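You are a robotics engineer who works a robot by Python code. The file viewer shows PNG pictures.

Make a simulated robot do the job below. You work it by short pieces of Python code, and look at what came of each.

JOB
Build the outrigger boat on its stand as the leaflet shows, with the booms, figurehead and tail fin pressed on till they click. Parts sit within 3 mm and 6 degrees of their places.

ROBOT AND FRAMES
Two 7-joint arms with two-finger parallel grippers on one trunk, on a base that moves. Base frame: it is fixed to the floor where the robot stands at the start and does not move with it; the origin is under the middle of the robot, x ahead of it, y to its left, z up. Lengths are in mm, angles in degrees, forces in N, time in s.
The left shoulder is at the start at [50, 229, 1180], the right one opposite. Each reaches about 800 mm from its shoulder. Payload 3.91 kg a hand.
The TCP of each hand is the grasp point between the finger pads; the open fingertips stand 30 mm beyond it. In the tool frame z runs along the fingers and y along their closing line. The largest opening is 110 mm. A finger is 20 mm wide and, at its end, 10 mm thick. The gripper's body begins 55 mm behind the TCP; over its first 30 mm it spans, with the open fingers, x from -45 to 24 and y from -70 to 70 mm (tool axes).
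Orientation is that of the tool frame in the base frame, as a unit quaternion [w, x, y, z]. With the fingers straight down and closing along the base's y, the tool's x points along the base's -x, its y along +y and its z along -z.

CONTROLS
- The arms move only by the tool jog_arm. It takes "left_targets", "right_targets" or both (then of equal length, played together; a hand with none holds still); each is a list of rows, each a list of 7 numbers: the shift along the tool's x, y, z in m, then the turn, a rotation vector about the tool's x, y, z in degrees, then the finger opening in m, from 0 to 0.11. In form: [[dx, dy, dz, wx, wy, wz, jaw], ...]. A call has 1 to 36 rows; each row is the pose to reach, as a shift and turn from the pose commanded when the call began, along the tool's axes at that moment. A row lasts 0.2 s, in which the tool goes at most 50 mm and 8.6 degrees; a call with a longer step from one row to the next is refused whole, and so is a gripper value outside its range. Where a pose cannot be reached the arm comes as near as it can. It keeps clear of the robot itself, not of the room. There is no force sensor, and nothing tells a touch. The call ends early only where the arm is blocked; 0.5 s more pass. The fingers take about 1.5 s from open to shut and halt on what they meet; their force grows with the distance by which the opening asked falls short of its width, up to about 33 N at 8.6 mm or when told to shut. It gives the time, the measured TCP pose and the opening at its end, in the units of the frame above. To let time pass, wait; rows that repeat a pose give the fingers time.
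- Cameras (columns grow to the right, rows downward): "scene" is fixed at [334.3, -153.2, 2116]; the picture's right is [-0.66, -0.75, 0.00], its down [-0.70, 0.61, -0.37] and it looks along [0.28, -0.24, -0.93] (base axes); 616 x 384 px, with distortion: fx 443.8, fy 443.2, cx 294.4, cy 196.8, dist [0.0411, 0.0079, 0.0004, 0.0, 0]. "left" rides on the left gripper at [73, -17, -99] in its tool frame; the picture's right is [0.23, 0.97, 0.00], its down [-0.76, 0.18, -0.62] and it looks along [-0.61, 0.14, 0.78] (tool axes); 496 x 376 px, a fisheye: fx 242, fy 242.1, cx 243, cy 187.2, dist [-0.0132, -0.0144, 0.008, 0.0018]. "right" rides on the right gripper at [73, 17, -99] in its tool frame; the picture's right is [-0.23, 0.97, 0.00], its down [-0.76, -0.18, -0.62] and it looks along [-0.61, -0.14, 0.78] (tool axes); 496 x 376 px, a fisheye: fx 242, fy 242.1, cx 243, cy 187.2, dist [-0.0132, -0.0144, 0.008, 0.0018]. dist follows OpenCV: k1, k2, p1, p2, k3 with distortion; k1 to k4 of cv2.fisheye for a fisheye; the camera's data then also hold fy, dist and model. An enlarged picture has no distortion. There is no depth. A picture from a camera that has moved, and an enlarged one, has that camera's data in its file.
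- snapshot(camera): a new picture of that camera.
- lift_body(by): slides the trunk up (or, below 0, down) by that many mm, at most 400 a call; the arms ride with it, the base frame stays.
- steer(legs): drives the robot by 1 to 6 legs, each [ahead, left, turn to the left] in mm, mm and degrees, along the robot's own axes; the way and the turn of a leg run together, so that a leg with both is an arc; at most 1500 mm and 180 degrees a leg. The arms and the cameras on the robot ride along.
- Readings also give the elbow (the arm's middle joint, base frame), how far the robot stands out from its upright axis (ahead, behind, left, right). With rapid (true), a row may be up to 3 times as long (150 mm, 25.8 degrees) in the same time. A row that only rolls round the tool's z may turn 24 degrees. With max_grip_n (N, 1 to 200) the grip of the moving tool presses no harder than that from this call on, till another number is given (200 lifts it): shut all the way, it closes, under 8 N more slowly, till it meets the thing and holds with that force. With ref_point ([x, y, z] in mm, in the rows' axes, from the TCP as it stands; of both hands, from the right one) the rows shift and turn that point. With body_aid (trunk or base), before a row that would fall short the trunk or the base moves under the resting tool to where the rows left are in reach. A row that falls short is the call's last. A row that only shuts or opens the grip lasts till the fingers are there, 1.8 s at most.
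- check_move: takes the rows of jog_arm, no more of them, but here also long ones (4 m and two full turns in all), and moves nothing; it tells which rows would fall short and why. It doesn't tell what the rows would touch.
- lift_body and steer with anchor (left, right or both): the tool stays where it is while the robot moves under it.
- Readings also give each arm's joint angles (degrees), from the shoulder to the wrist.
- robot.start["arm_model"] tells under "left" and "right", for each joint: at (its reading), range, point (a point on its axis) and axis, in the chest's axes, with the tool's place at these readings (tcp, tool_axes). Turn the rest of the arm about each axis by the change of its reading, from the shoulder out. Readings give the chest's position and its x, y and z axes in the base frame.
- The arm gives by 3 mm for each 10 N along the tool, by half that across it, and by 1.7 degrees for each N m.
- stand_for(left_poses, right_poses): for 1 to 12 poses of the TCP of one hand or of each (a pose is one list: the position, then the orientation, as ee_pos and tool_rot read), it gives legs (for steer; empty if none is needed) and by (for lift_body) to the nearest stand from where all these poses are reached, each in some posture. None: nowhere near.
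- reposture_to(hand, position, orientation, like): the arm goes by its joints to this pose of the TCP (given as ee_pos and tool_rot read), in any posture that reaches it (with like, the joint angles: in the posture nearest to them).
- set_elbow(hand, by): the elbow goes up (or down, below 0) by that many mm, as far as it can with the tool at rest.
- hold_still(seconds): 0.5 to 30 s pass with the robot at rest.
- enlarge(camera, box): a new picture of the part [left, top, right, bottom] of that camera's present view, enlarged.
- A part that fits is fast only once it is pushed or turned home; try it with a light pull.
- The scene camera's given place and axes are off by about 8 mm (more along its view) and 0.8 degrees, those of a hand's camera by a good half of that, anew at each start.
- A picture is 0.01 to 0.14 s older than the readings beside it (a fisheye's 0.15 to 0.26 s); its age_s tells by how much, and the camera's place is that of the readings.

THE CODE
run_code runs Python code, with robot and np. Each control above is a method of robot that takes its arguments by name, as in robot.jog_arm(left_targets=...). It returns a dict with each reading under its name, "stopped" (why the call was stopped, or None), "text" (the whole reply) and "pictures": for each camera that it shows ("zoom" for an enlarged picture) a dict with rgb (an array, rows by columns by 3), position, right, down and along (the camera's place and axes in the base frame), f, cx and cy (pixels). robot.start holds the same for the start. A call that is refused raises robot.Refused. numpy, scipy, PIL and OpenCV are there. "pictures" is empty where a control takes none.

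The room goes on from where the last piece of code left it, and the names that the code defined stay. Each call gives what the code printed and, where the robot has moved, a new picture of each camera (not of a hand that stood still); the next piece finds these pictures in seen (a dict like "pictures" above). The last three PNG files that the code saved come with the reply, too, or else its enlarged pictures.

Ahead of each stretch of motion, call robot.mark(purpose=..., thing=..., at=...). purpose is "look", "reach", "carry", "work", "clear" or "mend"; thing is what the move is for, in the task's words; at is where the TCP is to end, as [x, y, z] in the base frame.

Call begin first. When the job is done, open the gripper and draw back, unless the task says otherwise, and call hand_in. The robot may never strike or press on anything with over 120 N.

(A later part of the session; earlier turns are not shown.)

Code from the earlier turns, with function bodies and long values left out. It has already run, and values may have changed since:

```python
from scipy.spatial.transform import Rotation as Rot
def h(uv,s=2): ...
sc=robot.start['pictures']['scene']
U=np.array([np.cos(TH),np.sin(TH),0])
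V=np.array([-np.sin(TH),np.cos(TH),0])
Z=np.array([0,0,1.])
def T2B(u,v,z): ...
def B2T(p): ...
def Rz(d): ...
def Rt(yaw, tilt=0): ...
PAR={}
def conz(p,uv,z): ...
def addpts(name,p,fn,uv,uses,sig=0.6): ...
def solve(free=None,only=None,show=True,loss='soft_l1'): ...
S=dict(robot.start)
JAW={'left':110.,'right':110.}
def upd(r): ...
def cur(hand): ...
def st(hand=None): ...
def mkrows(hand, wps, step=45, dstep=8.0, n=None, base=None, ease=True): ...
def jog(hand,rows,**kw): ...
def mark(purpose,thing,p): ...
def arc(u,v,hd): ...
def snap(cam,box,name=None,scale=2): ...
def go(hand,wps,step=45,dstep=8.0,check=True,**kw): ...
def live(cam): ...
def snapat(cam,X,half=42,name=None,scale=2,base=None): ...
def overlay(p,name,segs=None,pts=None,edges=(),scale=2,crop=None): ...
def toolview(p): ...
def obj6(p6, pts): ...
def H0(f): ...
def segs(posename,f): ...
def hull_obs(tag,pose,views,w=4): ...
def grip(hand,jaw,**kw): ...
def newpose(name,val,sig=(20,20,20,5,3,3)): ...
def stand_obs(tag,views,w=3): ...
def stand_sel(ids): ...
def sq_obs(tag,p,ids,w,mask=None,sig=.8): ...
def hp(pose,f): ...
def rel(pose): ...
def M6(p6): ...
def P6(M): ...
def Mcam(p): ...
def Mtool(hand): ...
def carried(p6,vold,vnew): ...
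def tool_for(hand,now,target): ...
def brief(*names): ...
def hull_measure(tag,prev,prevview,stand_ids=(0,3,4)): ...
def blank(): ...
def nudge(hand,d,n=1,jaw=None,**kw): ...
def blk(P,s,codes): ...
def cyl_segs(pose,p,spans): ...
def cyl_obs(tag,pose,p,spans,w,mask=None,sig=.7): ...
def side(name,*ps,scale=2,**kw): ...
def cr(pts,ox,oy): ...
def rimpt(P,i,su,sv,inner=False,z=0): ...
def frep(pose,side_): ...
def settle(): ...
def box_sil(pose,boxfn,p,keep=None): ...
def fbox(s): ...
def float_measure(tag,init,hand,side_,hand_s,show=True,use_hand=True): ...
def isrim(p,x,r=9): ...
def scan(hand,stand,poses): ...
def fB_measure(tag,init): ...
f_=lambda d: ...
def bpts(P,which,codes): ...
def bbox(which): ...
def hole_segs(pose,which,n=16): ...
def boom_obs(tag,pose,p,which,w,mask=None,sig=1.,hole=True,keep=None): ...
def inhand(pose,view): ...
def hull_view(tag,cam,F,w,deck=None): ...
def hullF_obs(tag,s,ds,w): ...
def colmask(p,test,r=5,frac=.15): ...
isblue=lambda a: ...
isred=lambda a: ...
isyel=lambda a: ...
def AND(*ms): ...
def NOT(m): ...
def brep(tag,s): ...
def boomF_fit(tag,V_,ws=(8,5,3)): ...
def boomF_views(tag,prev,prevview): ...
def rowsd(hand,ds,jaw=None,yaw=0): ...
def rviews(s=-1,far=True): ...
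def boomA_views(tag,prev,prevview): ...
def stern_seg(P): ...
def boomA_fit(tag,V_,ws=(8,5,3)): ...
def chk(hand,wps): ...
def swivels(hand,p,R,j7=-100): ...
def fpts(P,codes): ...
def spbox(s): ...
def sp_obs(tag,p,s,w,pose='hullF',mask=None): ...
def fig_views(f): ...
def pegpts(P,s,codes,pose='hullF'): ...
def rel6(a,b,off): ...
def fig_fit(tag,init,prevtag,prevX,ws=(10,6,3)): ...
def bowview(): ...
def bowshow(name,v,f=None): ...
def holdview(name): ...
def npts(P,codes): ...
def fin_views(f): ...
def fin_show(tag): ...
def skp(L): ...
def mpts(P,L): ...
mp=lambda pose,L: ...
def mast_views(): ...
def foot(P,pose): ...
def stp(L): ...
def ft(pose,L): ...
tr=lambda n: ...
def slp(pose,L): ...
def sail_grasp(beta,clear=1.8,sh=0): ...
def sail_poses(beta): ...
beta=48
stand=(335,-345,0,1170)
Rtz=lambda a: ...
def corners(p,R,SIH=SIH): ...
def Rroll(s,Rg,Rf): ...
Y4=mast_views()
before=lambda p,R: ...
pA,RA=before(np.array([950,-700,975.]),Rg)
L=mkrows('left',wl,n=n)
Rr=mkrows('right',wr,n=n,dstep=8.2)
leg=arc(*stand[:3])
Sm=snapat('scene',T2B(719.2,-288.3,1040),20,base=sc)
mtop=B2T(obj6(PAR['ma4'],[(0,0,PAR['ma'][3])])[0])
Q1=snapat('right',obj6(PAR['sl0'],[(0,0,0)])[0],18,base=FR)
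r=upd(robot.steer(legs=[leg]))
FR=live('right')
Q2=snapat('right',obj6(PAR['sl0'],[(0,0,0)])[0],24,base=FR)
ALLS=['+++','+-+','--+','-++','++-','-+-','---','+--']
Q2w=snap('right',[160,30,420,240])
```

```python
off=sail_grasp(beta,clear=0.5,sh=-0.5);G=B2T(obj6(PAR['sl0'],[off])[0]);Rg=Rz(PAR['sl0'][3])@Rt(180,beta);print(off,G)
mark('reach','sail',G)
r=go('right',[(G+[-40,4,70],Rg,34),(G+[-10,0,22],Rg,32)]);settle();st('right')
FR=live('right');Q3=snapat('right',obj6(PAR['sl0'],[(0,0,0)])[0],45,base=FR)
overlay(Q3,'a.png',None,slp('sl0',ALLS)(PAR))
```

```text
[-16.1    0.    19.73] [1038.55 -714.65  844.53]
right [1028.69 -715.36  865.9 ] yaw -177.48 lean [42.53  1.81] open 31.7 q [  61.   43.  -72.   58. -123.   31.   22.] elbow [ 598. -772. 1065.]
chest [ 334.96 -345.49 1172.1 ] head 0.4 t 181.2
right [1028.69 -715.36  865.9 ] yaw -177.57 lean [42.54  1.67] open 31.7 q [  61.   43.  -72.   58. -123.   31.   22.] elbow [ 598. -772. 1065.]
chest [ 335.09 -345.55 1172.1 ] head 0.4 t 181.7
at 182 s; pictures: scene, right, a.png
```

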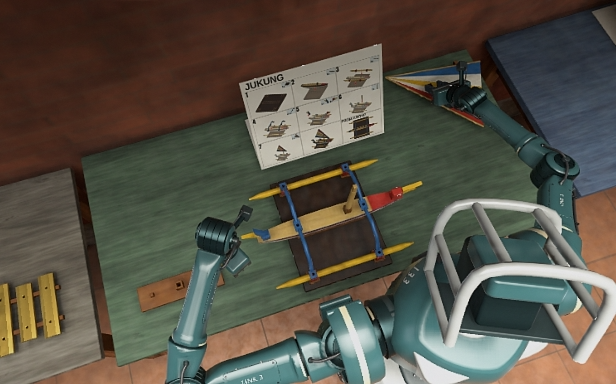

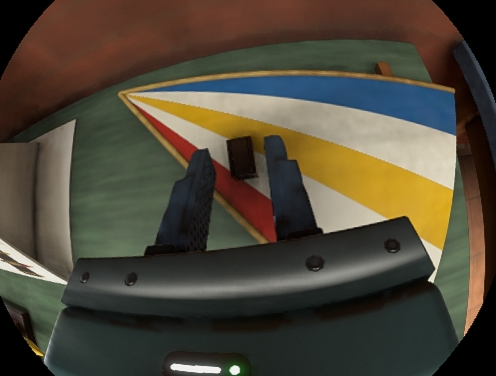

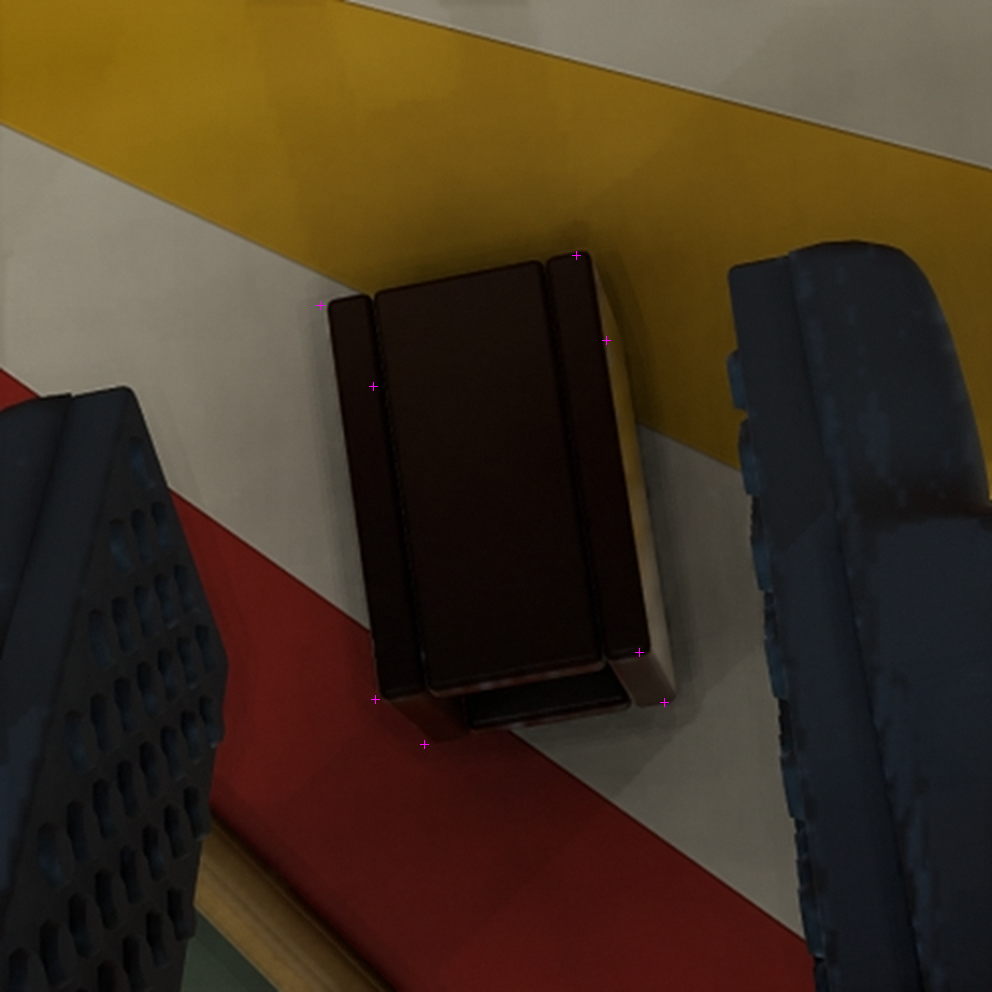

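```python
addpts('sl_Q3',Q3,slp('sl0',['+++','+-+','--+','-++','---','-+-']),h([(327,301),(588,249),(651,651),(381,699),(676,700),(432,744)]),['sl0','sl'],1.0)
solve(free=['sl','v_'+Q1['vid'],'v_'+Q2['vid'],'v_'+Q3['vid']],only=['sl_'])
Mih=inhand('sl0',Q3);now=P6(Mtool('right')@Mih);print(now)
off=sail_grasp(beta,clear=0.6,sh=-0.5);G=B2T(obj6(now,[off])[0]);Rg=Rz(now[3])@Rt(180,beta);print(G)
r=go('right',[(G+[-2,0,8],Rg,29),(G,Rg,27)],step=11);settle();st('right')
Q4=snap('right',[190,115,290,215]);overlay(Q4,'a.png',None,slp('sl0',ALLS)(PAR));Mih=inhand('sl0',Q4);print(Mih)
```

```text
sl [12.94  8.34  8.24] +- [0.06 0.04 0.08]
sl0 [1054.72 -713.9   824.76    2.62    0.      0.24] +- [0.23 0.22 0.4  0.17 0.27 0.26]
v_R145 [ 0.12 -0.05 -0.07  0.01  0.    0.01] +- [0.33 0.32 0.36 0.04 0.04 0.04]
v_R147 [-0.08  0.39  0.2  -0.03 -0.01  0.  ] +- [0.27 0.25 0.38 0.04 0.04 0.05]
v_R149 [-0.38  0.08  0.39 -0.01 -0.02 -0.  ] +- [0.26 0.21 0.36 0.05 0.05 0.05]
{'sl_S': 1.32, 'sl_Q1': 0.82, 'sl_Q2': 0.56, 'sl_Q3': 0.58}
origin in tool [-12.5   -0.45  46.51]
[1054.85 -713.91  825.49    2.52   -0.21    0.29]
[1038.69 -714.72  845.29]
right [1039.59 -711.87  845.5 ] yaw -177.13 lean [42.47  2.16] open 27.4 q [  61.   39.  -72.   51. -119.   28.   16.] elbow [ 611. -757. 1054.]
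chest [ 335.09 -345.55 1172.1 ] head 0.4 t 182.8
right [1039.55 -711.77  845.7 ] yaw -177.13 lean [42.47  2.16] open 27.4 q [  61.   39.  -72.   51. -119.   28.   16.] elbow [ 609. -757. 1055.]
chest [ 335.09 -345.55 1172.1 ] head 0.4 t 183.3
origin in tool [-5.3   2.39 24.69]
[[ 0.67  0.01  0.74 -5.3 ]
 [ 0.   -1.    0.01  2.39]
 [ 0.74 -0.   -0.67 24.69]
 [ 0.    0.    0.    1.  ]]
at 183 s; pictures: scene, right, a.png
```

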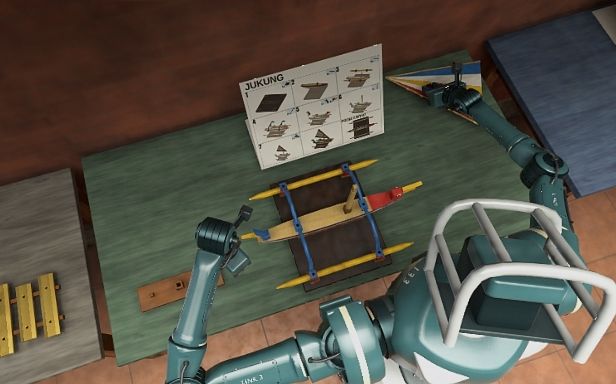

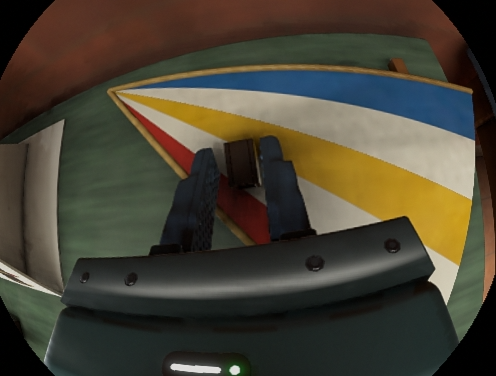

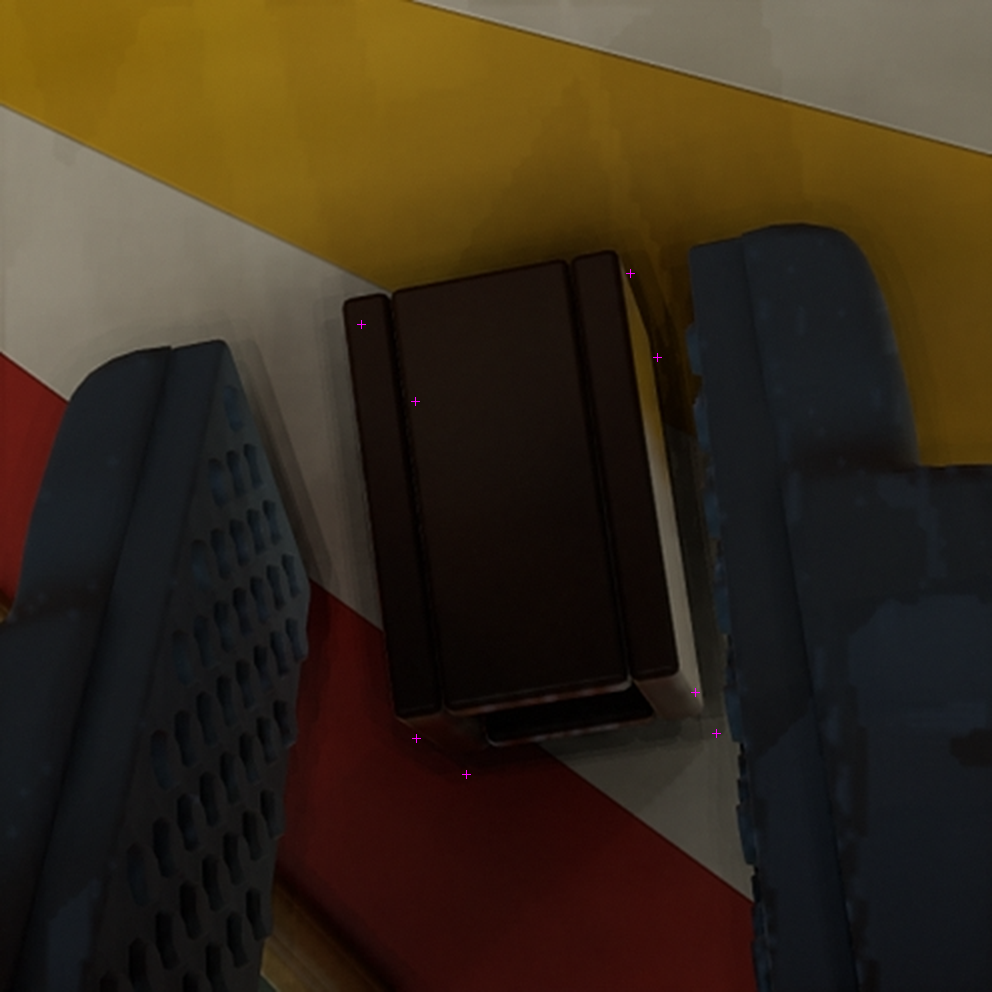

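```python
addpts('sl_Q4',Q4,slp('sl0',['+++','+-+','--+','-++','---']),h([(343,300),(617,249),(679,671),(397,717),(702,712)]),['sl0','sl'],1.0)
solve(free=['v_'+Q4['vid']],only=['sl_Q4']);Mih=inhand('sl0',Q4)
dy=float(Mih[1,3])/1000;print(dy)
r=jog('right',[[0,dy,0,0,0,0,.021],[0,dy,0,0,0,0,0]]);settle();st('right')
Q5=snap('right',[190,115,290,215]);overlay(Q5,'a.png',None,slp('sl0',ALLS)(PAR))
```

```text
v_R151 [ 0.91  1.16  0.46 -0.05  0.03 -0.  ] +- [0.13 0.13 0.31 0.05 0.05 0.05]
{'sl_Q4': 0.74}
origin in tool [-3.81  1.71 25.12]
0.00171471311209109
right [1038.88 -715.09  845.8 ] yaw -177.06 lean [42.49  2.06] open 15.5 q [  61.   39.  -72.   50. -119.   28.   15.] elbow [ 609. -757. 1055.]
chest [ 335.09 -345.55 1172.1 ] head 0.4 t 184.5
at 185 s; pictures: scene, right, a.png
```

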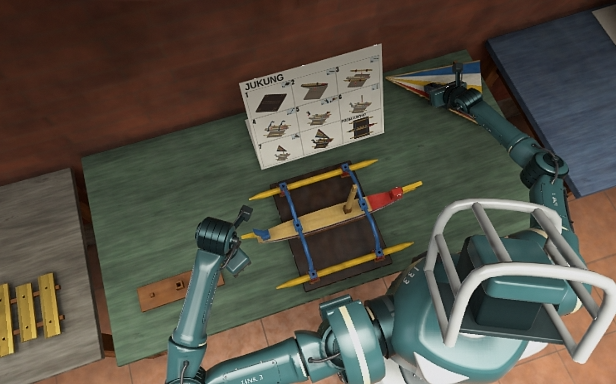

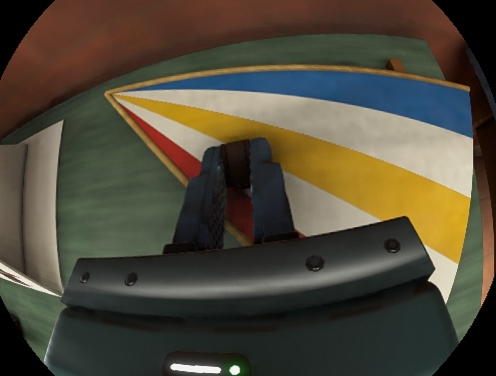

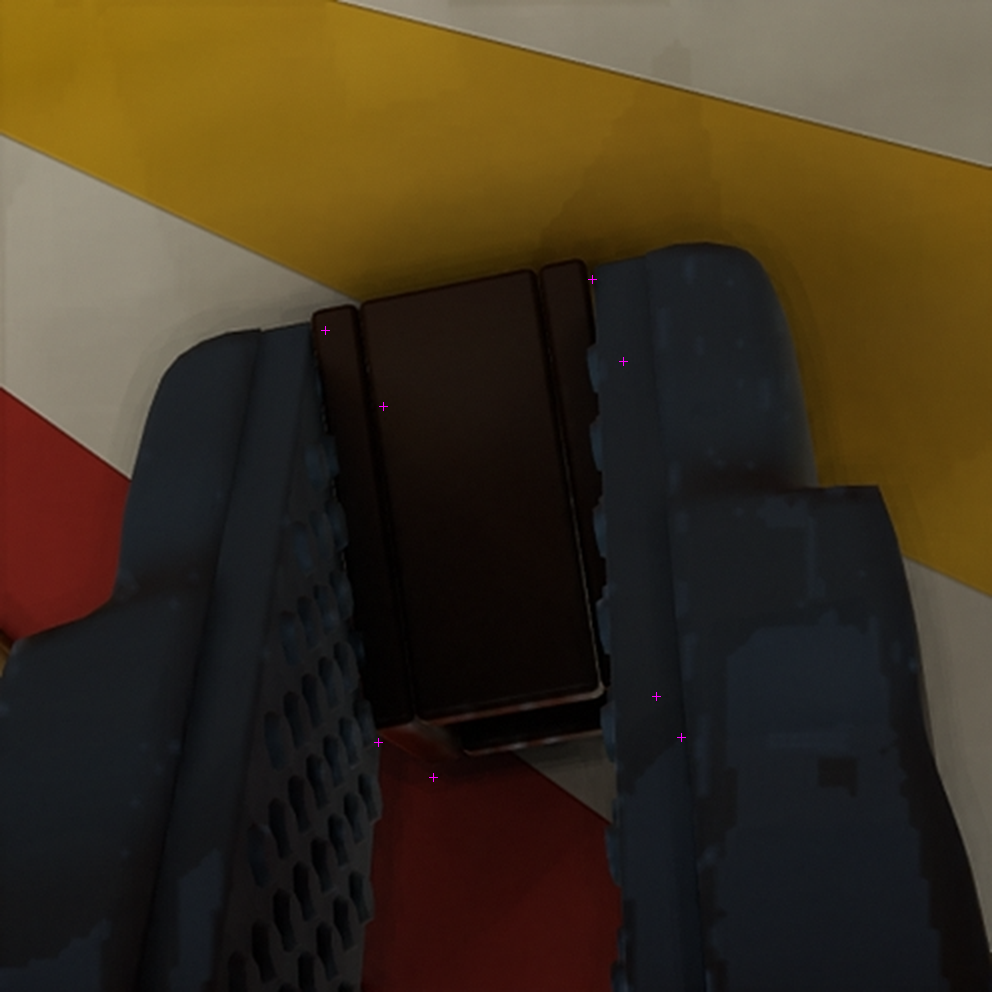

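```python
W5=live('right')
def slg(pose): return lambda P:obj6(P[pose],[(P['sl'][0],P['sl'][1],P['sl'][2]),(P['sl'][0],-P['sl'][1],P['sl'][2]),(P['sl'][0],5.55,P['sl'][2]),(P['sl'][0],-5.55,P['sl'][2]),(-P['sl'][0],5.55,P['sl'][2]),(-P['sl'][0],-5.55,P['sl'][2])])
addpts('sl_Q5',Q5,slg('sl0'),h([(311,312),(585,259),(358,304),(537,268),(414,723),(604,690)]),['sl0','sl'],1.0)
solve(free=['v_'+Q5['vid']],only=['sl_Q5']);SIH=inhand('sl0',Q5);print(SIH)
t0=B2T(cur('right')[0]);R0=cur('right')[1]
mark('carry','sail',(698,-288,1067))
r=go('right',[(t0+[-1,0,20],R0,0),(t0+[-22,0,68],R0,0)],step=25);settle()
Q6=snap('right',[190,115,290,215]);W6=live('right')
side('a.png',Q5,Q6,scale=1);side('b.png',W5,W6,scale=2)
```

```text
v_R153 [ 0.53  0.81  0.82 -0.04  0.02  0.01] +- [0.13 0.13 0.32 0.05 0.05 0.05]
{'sl_Q5': 1.03}
origin in tool [-3.99 -0.2  24.82]
[[ 0.67  0.01  0.74 -3.99]
 [ 0.   -1.    0.01 -0.2 ]
 [ 0.74 -0.   -0.67 24.82]
 [ 0.    0.    0.    1.  ]]
right [1017.21 -714.87  915.6 ] yaw -177.06 lean [42.49  2.06] open 15.5 q [  65.   49.  -72.   68. -123.   37.   26.] elbow [ 587. -798. 1085.]
chest [ 335.   -345.59 1172.4 ] head 0.4 t 185.7
at 186 s; pictures: scene, right, a.png, b.png
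```

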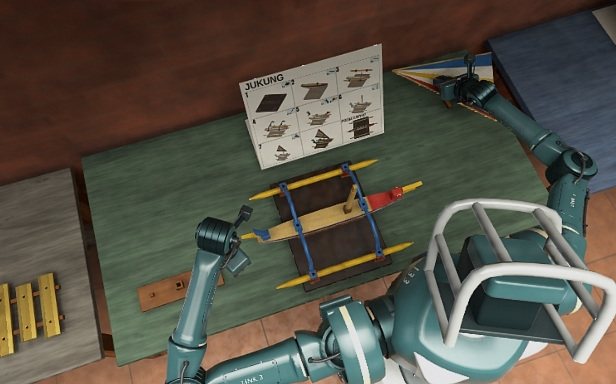

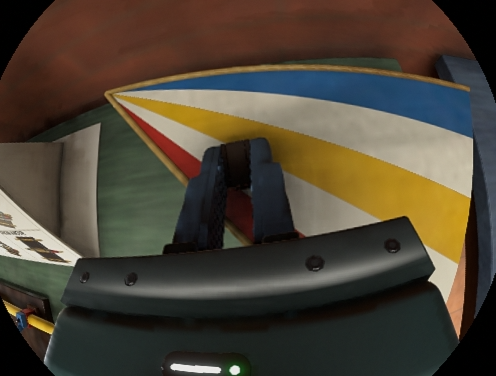

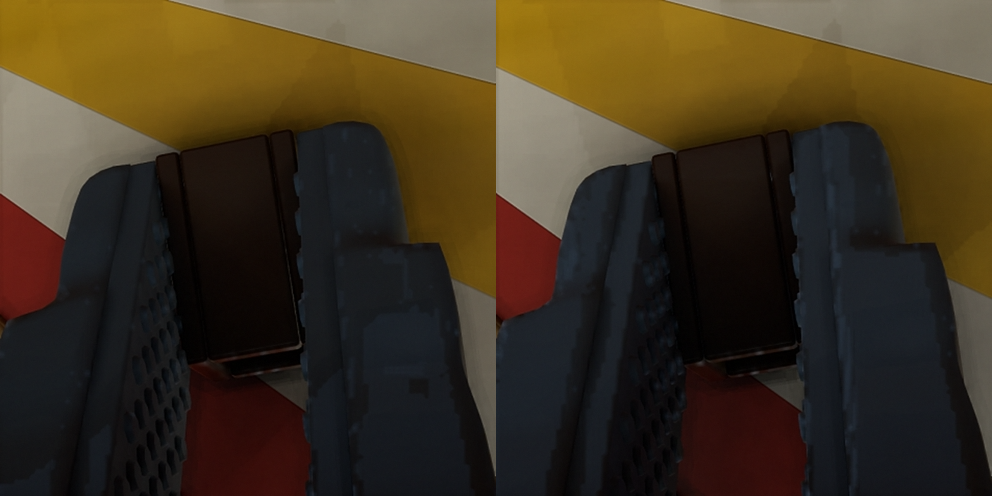

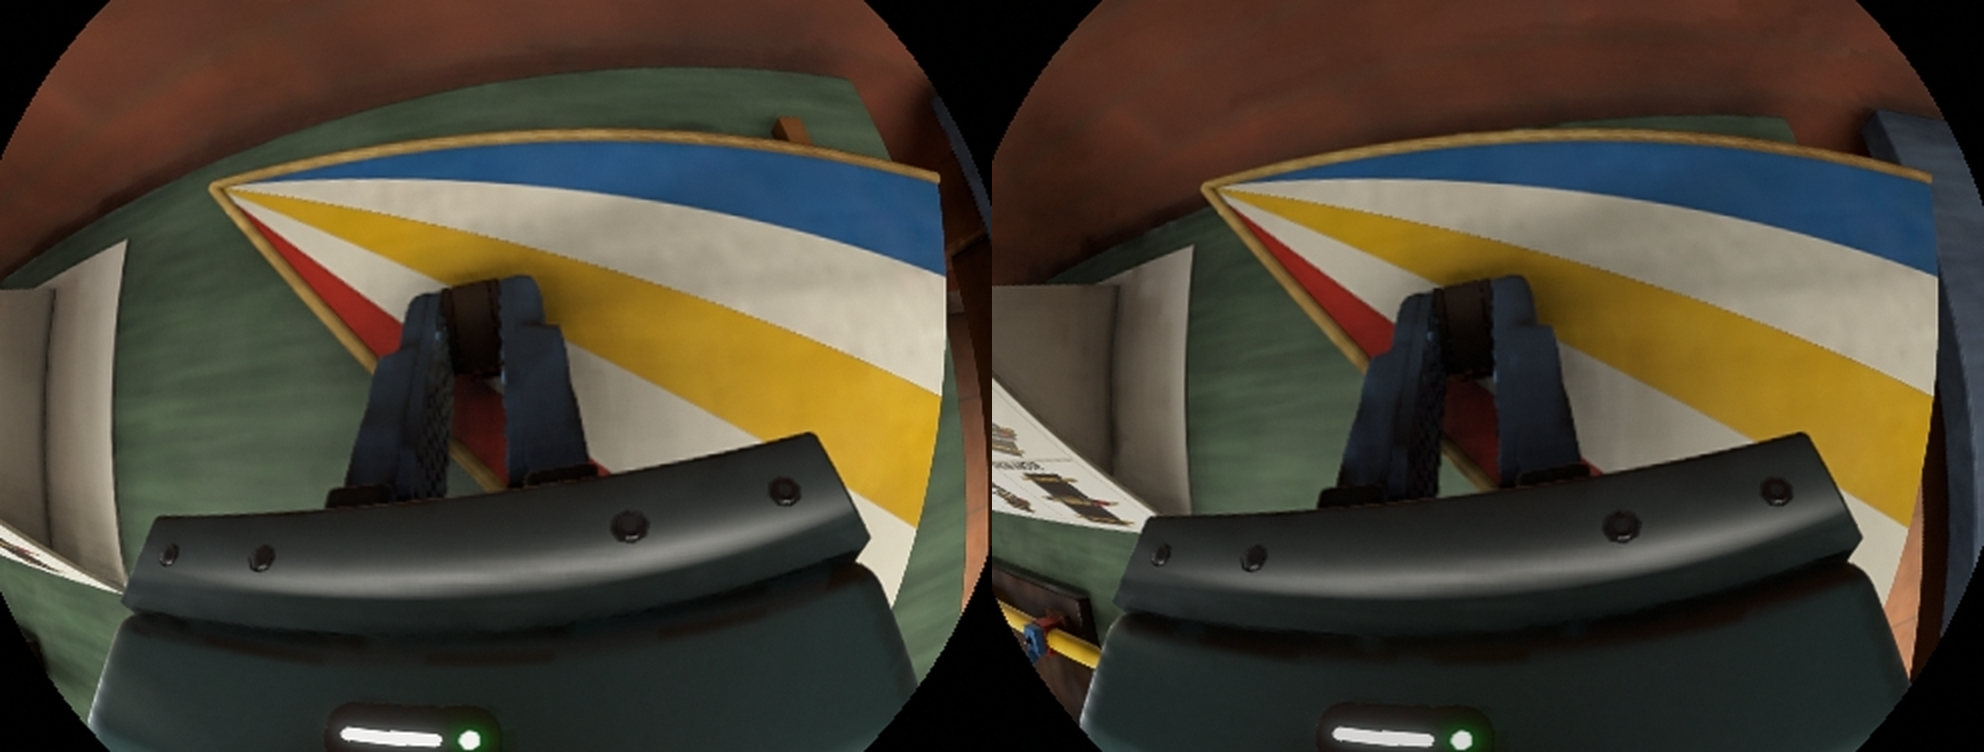

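```python
def sleeveM(c,yaw=.45):
    M=np.eye(4);M[:3,:3]=Rz(yaw)@np.c_[-Z,-V,-U];M[:3,3]=T2B(*c);return M
axis=lambda z:B2T(obj6(PAR['ma4'],[(0,0,z-PAR['ma4'][2])])[0])
zF_=PAR['ma4'][2]+PAR['ma'][1]+PAR['sl'][0];print(zF_,axis(zF_))
Mh=sleeveM(axis(mtop[2])+[5,0,PAR['sl'][0]+9])@np.linalg.inv(SIH);H,Rf=B2T(Mh[:3,3]),Mh[:3,:3];print(H)
R0=cur('right')[1]
path=[((955,-715,985),.08),((900,-695,1042),.28),((852,-660,1085),.5),((816,-612,1108),.73),((790,-545,1116),.92),((764,-440,1116),1),((730,-335,1112),1),(H+[8,-6,2],1),(H,1)]
wps=[(p,Rroll(s,R0,Rf),0) for p,s in path]
rows=mkrows('right',wps,step=42,dstep=8.0);print(len(rows))
t,R=cur('right')
for x in rows[1::2]:
    p=B2T(t+R@np.array(x[:3])*1000);print(np.round(p),list(corners(p,R@Rot.from_rotvec(x[3:6],degrees=True).as_matrix(),SIH).values()))
print(robot.check_move(right_targets=rows)['text'])
print(robot.check_move(right_targets=mkrows('right',wps+[(H+[-5,0,-38],Rf,0)],step=60,dstep=12))['text'])
```

```text
1052.0683451052016 [ 719.32 -288.56 1052.07]
[ 704.71 -288.64 1105.42]
29
[ 975. -715.  963.] [array([1070., -586.,  921.]), array([1061., -920.,  959.]), array([ 818., -842.,  949.])]
[ 936. -713. 1005.] [array([1007., -580.,  937.]), array([1058., -896., 1040.]), array([ 804., -866., 1019.])]
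[ 913. -702. 1029.] [array([ 960., -575.,  935.]), array([1066., -849., 1097.]), array([ 812., -872., 1076.])]
[ 892. -691. 1049.] [array([ 916., -578.,  931.]), array([1068., -791., 1142.]), array([ 823., -863., 1130.])]
[ 872. -678. 1068.] [array([ 876., -588.,  929.]), array([1062., -722., 1175.]), array([ 835., -841., 1183.])]
[ 854. -662. 1083.] [array([ 844., -602.,  930.]), array([1047., -649., 1193.]), array([ 847., -804., 1228.])]
[ 839. -646. 1094.] [array([ 820., -620.,  932.]), array([1024., -575., 1195.]), array([ 857., -756., 1264.])]
[ 826. -628. 1103.] [array([ 804., -638.,  940.]), array([ 992., -505., 1185.]), array([ 861., -698., 1290.])]
[ 813. -606. 1109.] [array([ 796., -651.,  951.]), array([ 951., -440., 1162.]), array([ 859., -631., 1305.])]
[ 802. -580. 1114.] [array([ 796., -656.,  967.]), array([ 904., -383., 1132.]), array([ 849., -558., 1310.])]
[ 788. -538. 1116.] [array([ 800., -640.,  986.]), array([ 849., -326., 1094.]), array([ 827., -471., 1303.])]
[ 769. -458. 1116.] [array([ 795., -573., 1000.]), array([ 801., -244., 1067.]), array([ 798., -363., 1293.])]
[ 745. -379. 1114.] [array([ 775., -496., 1001.]), array([ 771., -165., 1059.]), array([ 771., -278., 1289.])]
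[ 717. -302. 1109.] [array([ 746., -418.,  996.]), array([ 743.,  -88., 1054.]), array([ 743., -201., 1283.])]
every row is in reach
every row is in reach
at 186 s; pictures: scene
```

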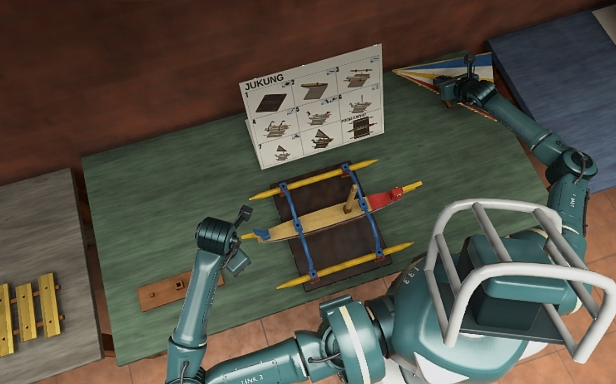

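```python
r=jog('right',rows);print(r['stopped']);settle();st('right')
def sail_views():
    return dict(R=snap('right',[180,70,300,190]),Rc=snap('right',[205,95,265,155]),W=live('right'),S=snapat('scene',T2B(*mtop)+Z*10,20,base=sc))
Z1=sail_views()
Mnow=Mcam(Z1['R'])@np.linalg.inv(Mcam(Q5))   # carried (same zoom axis is not needed)
def carriedT(M,vold,vnew):
    Mo=Mcam(vold)@np.linalg.inv(Mcam(toolview(vold)));Mn=Mcam(vnew)@np.linalg.inv(Mcam(toolview(vnew)));return Mn@np.linalg.inv(Mo)@M
Ms=carriedT(M6(PAR['sl0']),Q5,Z1['R'])
CONV=np.eye(4);CONV[:3,:3]=np.array([[0,0,-1],[0,-1,0],[-1,0,0]]).T  # sleeve-local -> upright frame
newpose('su1',P6(Ms@CONV),(1.5,1.5,1.5,.7,.7,.7));print(PAR['su1'])
def sup(pose,L): return lambda P:obj6(P[pose],[[(1 if c=='+' else -1)*w for c,w in zip(s,P['sl'][::-1])] for s in L])
pts=np.r_[sup('su1',ALLS)(PAR),mp('ma4',['-+c','--c','-+s','--s','-+t','--t'])(PAR)]
overlay(Z1['R'],'a.png',None,pts);overlay(Z1['S'],'b.png',None,pts)
```

```text
None
right [ 704.51 -291.25 1104.8 ] yaw 0.38 lean [38.39  0.73] open 15.5 q [ 110.    4.  -90.  118. -110.   98.  -68.] elbow [ 681. -576. 1281.]
chest [ 335.09 -345.55 1172.2 ] head 0.4 t 193.0
[ 724.91 -290.48 1089.16    0.52    0.1     0.42]
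at 193 s; pictures: scene, right, a.png, b.png
```

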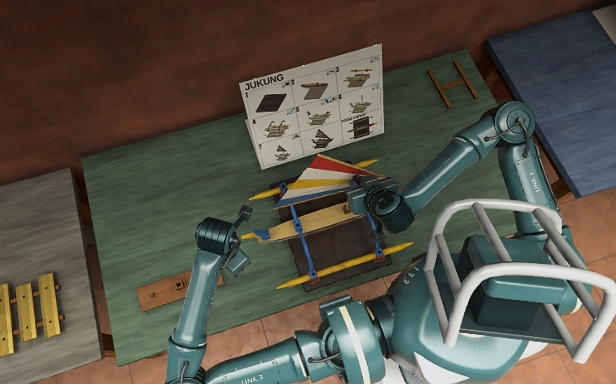

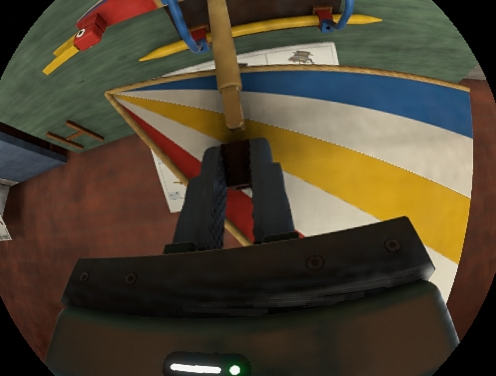

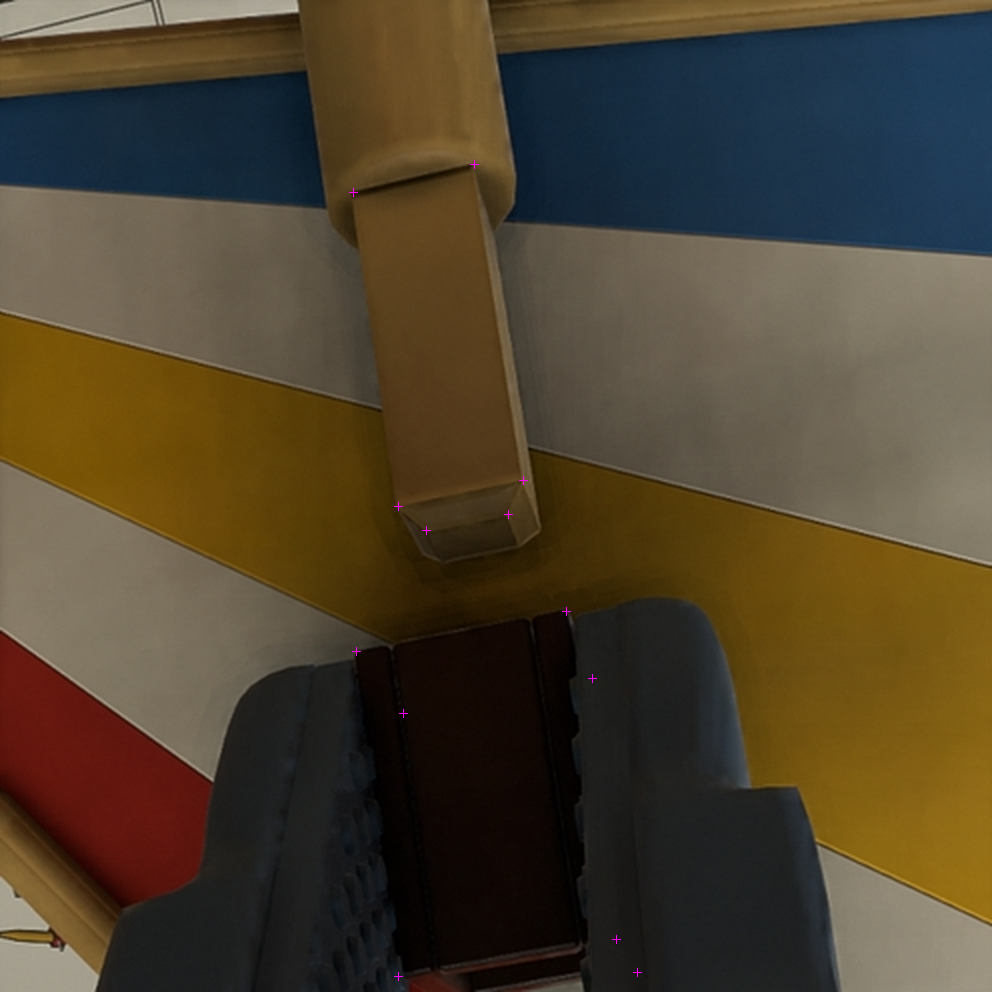

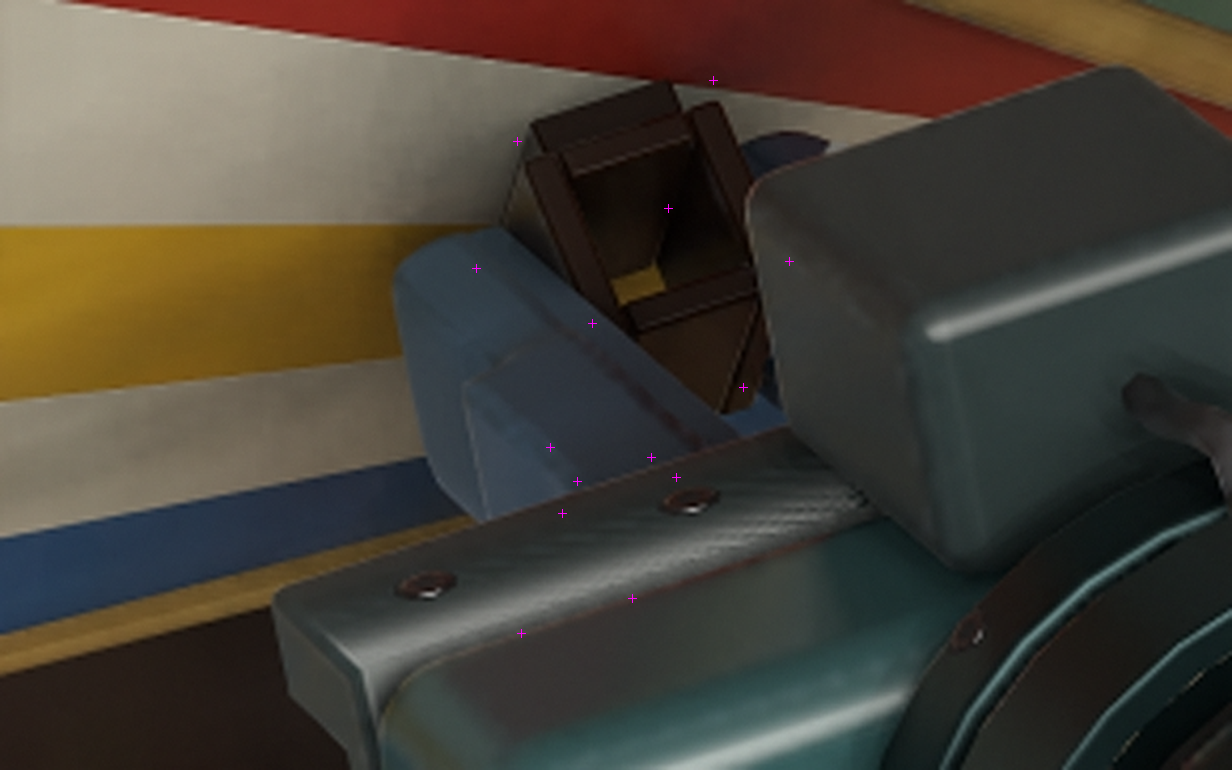

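```python
def sug(pose): return lambda P:obj6(P[pose],[(-P['sl'][2],-P['sl'][1],-P['sl'][0]),(-P['sl'][2],P['sl'][1],-P['sl'][0]),(-P['sl'][2],-5.55,-P['sl'][0]),(-P['sl'][2],5.55,-P['sl'][0]),(-P['sl'][2],-5.55,P['sl'][0]),(-P['sl'][2],5.55,P['sl'][0])])
addpts('s1_Rs',Z1['R'],sug('su1'),h([(356,652),(569,611),(391,645),(531,618),(438,971),(582,944)]),['su1'],1.0)
addpts('s1_Rm',Z1['R'],mp('ma4',['--c','-+c','--s','-+s','++c']),h([(398,506),(523,481),(353,192),(475,165),(541,531)]),['ma4'],0.8)
addpts('s1_S',Z1['S'],lambda P:obj6(P['su1'],[(P['sl'][2],P['sl'][1],P['sl'][0]),(P['sl'][2],-P['sl'][1],P['sl'][0]),(5.55,5.55,P['sl'][0]),(-P['sl'][2],5.55,P['sl'][0])]),h([(523,161),(718,101),(573,179),(639,333)]),['su1'],1.0)
solve(free=['su1','ma4','v_'+Z1['R']['vid'],'v_'+Y4['Lt']['vid']],only=['s1_','m4_'])
mtop=B2T(obj6(PAR['ma4'],[(0,0,PAR['ma'][3])])[0]);sb=B2T(obj6(PAR['su1'],[(0,0,-PAR['sl'][0])])[0]);print(mtop,sb,sb-mtop);blank()
```

```text
ma4 [ 719.16 -288.1   879.38    0.42    0.07    0.18] +- [0.37 0.36 0.3  0.34 0.12 0.12]
su1 [ 723.12 -290.28 1089.7     0.67   -0.51    0.28] +- [0.17 0.11 0.29 0.39 0.52 0.24]
v_L143 [ 0.12 -0.36 -0.03  0.02  0.01  0.  ] +- [0.16 0.26 0.35 0.05 0.05 0.05]
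v_R157 [-0.1  -0.01 -0.23  0.    0.    0.01] +- [0.16 0.25 0.31 0.05 0.05 0.05]
{'m4_S': 0.45, 'm4_L': 0.34, 's1_Rs': 0.74, 's1_Rm': 0.34, 's1_S': 1.39}
[ 719.39 -288.69 1067.6 ] [ 723.24 -290.21 1076.77] [ 3.85 -1.52  9.17]
at 193 s; pictures: z.png
```

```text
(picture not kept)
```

```python
r=jog('right',rowsd('right',[(-2.2,1,-3),(-3.7,1.5,-6.5)]));settle();st('right')
Z2=sail_views();newpose('su2',P6(carriedT(M6(PAR['su1']),Z1['R'],Z2['R'])),(1.5,1.5,1.5,.5,.5,.5));print(PAR['su2'])
pts=np.r_[sup('su2',ALLS)(PAR),mp('ma4',['-+c','--c','-+s','--s','-+t','--t'])(PAR)]
overlay(Z2['R'],'a.png',None,pts);overlay(Z2['S'],'b.png',None,pts)
```

```text
right [ 700.89 -287.02 1099.7 ] yaw 0.38 lean [38.39  0.73] open 15.5 q [ 110.    3.  -90.  118. -110.   99.  -66.] elbow [ 681. -567. 1277.]
chest [ 335.09 -345.55 1172.2 ] head 0.4 t 194.1
[ 719.56 -286.2  1084.14    0.69   -0.62    0.31]
at 194 s; pictures: scene, right, a.png, b.png
```

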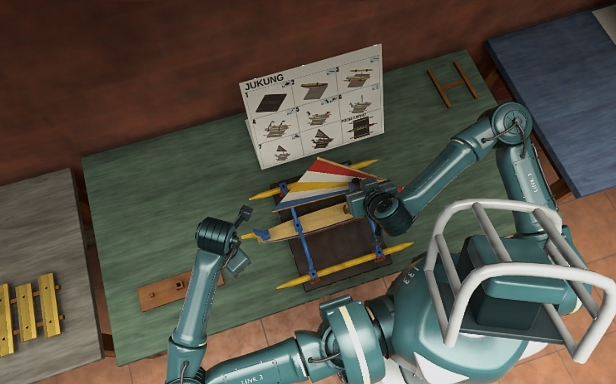

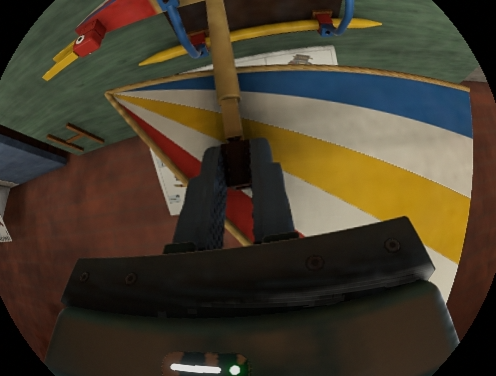

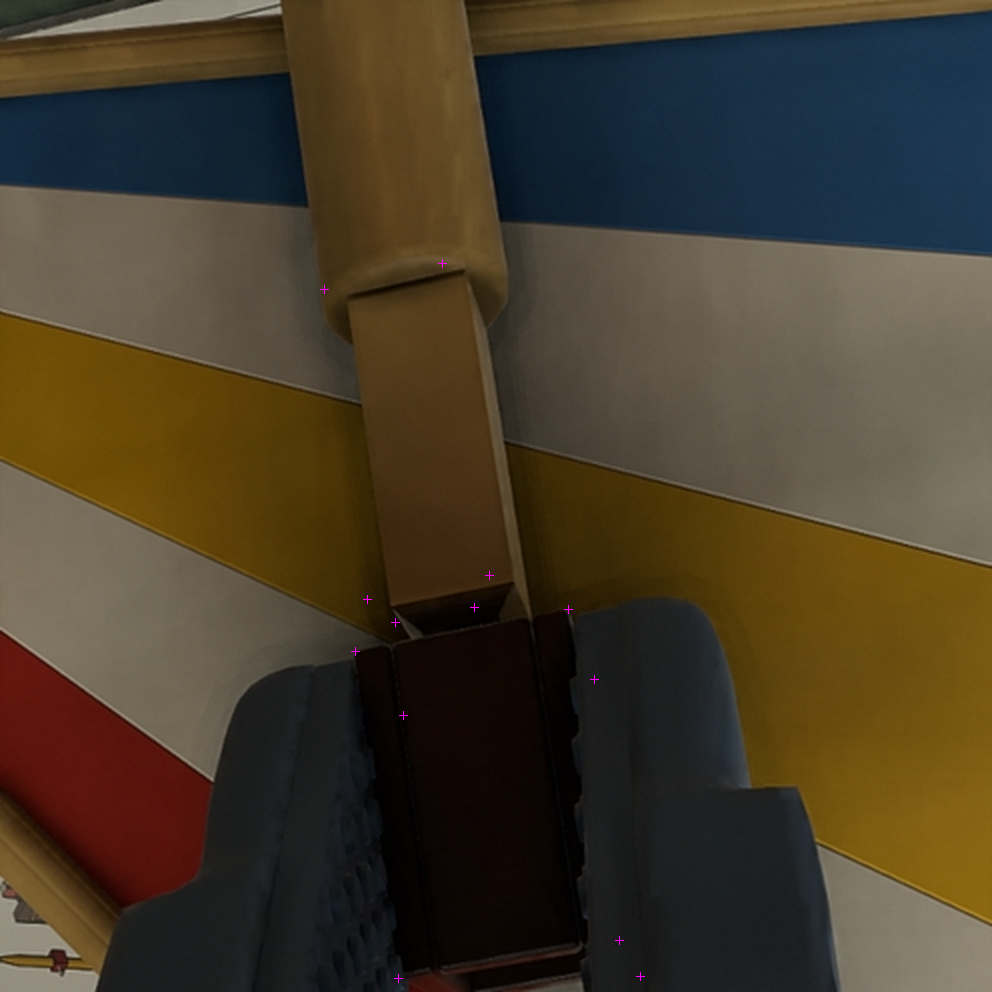

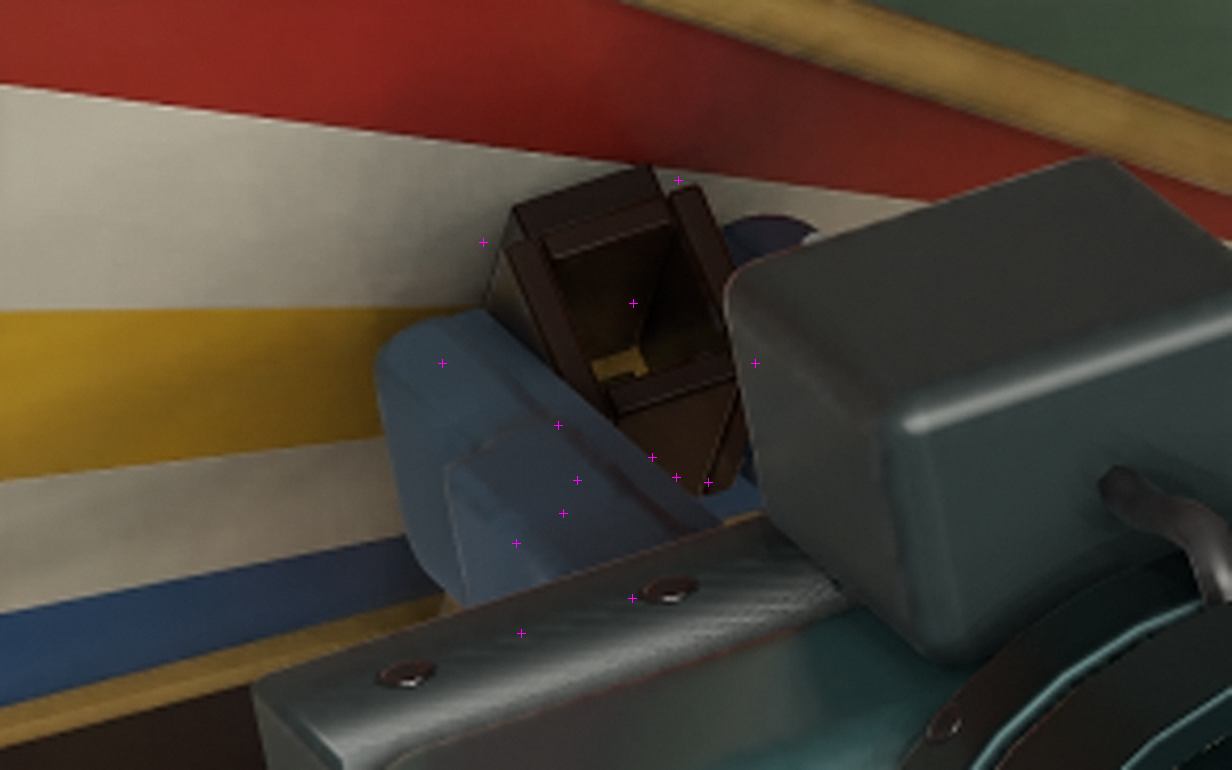

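```python
addpts('s2_Rs',Z2['R'],sug('su2'),h([(356,652),(569,611),(391,645),(531,618),(438,971),(582,944)]),['su2'],1.0)
addpts('s2_Rm',Z2['R'],mp('ma4',['--c','-+c','--s','-+s']),h([(391,607),(514,581),(348,296),(466,269)]),['ma4'],0.8)
addpts('s2_S',Z2['S'],lambda P:obj6(P['su2'],[(P['sl'][2],P['sl'][1],P['sl'][0]),(P['sl'][2],-P['sl'][1],P['sl'][0]),(5.55,5.55,P['sl'][0]),(-P['sl'][2],5.55,P['sl'][0])]),h([(505,244),(699,184),(555,262),(621,416)]),['su2'],1.0)
solve(free=['su2','v_'+Z2['R']['vid']],only=['s2_'])
sb=B2T(obj6(PAR['su2'],[(0,0,-PAR['sl'][0])])[0]);print(mtop,sb,sb-mtop);blank()
```

```text
su2 [ 719.15 -287.99 1083.52    0.66   -0.79    0.31] +- [0.13 0.07 0.13 0.34 0.42 0.22]
v_R159 [-1.74 -0.3  -0.29  0.02 -0.06  0.  ] +- [0.13 0.16 0.31 0.05 0.05 0.05]
{'s2_Rs': 0.68, 's2_Rm': 0.44, 's2_S': 1.57}
[ 719.39 -288.69 1067.6 ] [ 719.32 -287.92 1070.58] [-0.07  0.78  2.98]
at 194 s; pictures: z.png
```

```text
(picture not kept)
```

```python
r=jog('right',rowsd('right',[(0,-.7,-2),(0,-.7,-6),(0,-.7,-11)]));settle();st('right')
Z3=sail_views();newpose('su3',P6(carriedT(M6(PAR['su2']),Z2['R'],Z3['R'])),(1.5,1.5,1.5,.5,.5,.5));print(PAR['su3'])
pts=np.r_[sup('su3',ALLS)(PAR),mp('ma4',['-+s','--s'])(PAR)]
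overlay(Z3['R'],'a.png',None,pts);overlay(Z3['S'],'b.png',None,pts)
```

```text
right [ 701.34 -289.11 1088.1 ] yaw 0.65 lean [38.48  0.83] open 15.5 q [ 109.    3.  -92.  119. -112.   98.  -66.] elbow [ 681. -570. 1270.]
chest [ 335.05 -345.46 1172.2 ] head 0.4 t 195.5
[ 719.56 -288.07 1073.12    0.73   -0.84    0.3 ]
at 196 s; pictures: scene, right, a.png, b.png
```

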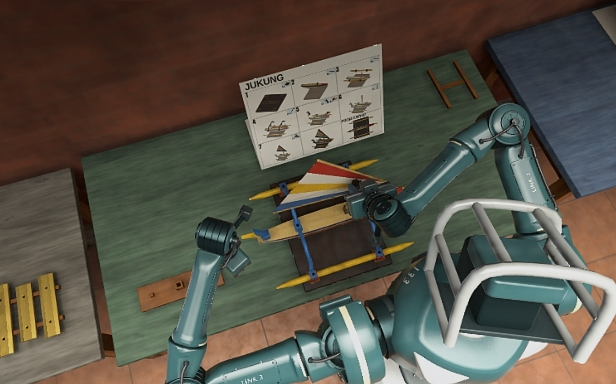

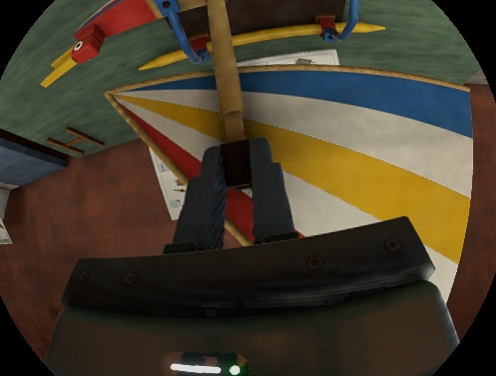

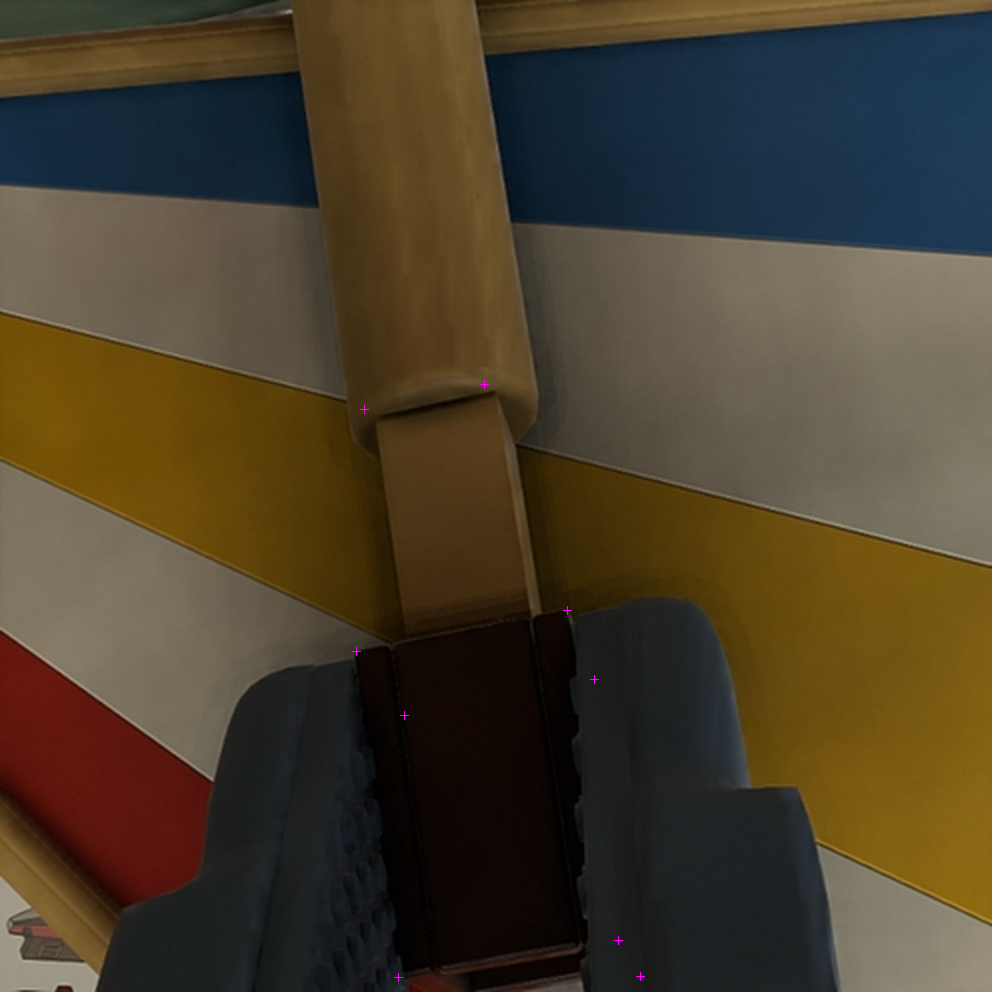

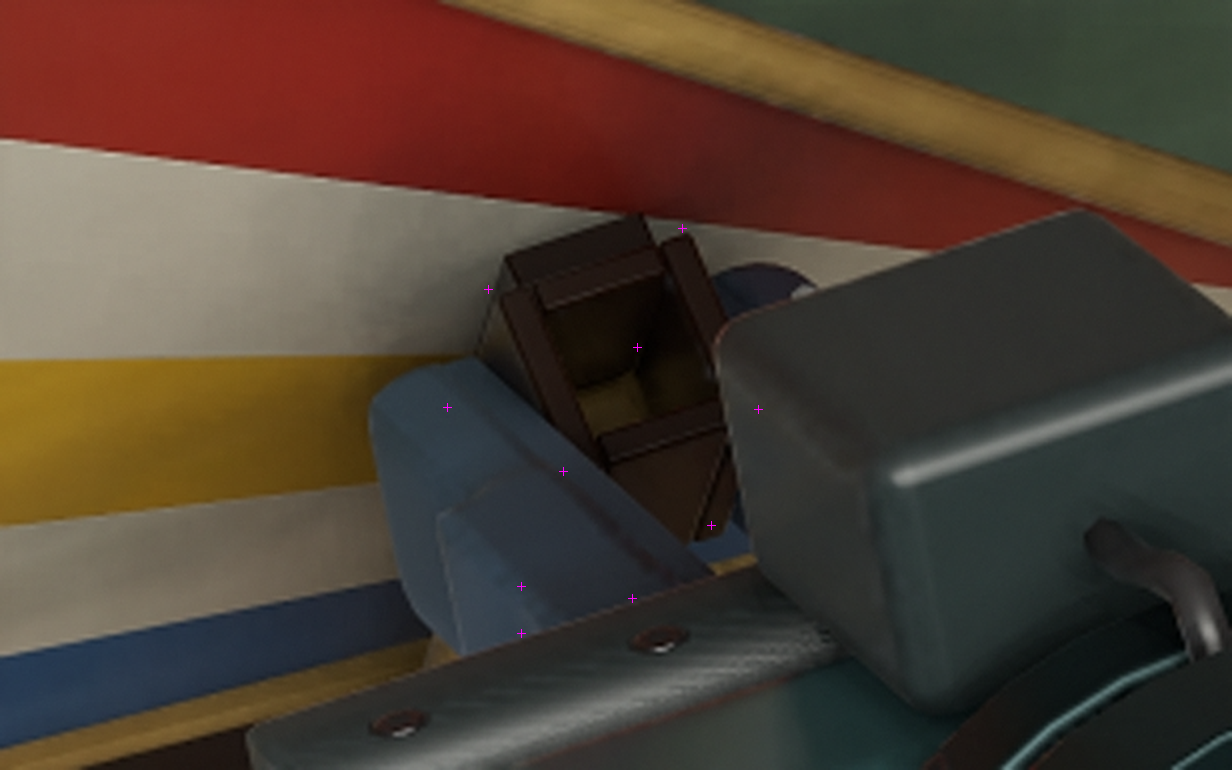

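```python
r=jog('right',rowsd('right',[(0,0,-5),(0,0,-12),(0,0,-18),(0,0,-21.8)]));settle();st('right')
Z4=sail_views();newpose('su4',P6(carriedT(M6(PAR['su2']),Z2['R'],Z4['R'])),(1.5,1.5,1.5,.5,.5,.5));print(PAR['su4'])
pts=np.r_[sup('su4',ALLS)(PAR),mp('ma4',['-+s','--s','++c','+-c'])(PAR)]
overlay(Z4['R'],'a.png',None,pts);overlay(Z4['S'],'b.png',None,pts)
```

```text
right [ 699.35 -288.   1068.1 ] yaw 0.47 lean [38.58  0.81] open 15.5 q [ 107.    2.  -94.  120. -115.   97.  -63.] elbow [ 685. -564. 1265.]
chest [ 334.86 -345.53 1172.3 ] head 0.4 t 197.2
[ 718.39 -287.39 1052.44    0.72   -1.09    0.33]
at 197 s; pictures: scene, right, a.png, b.png
```

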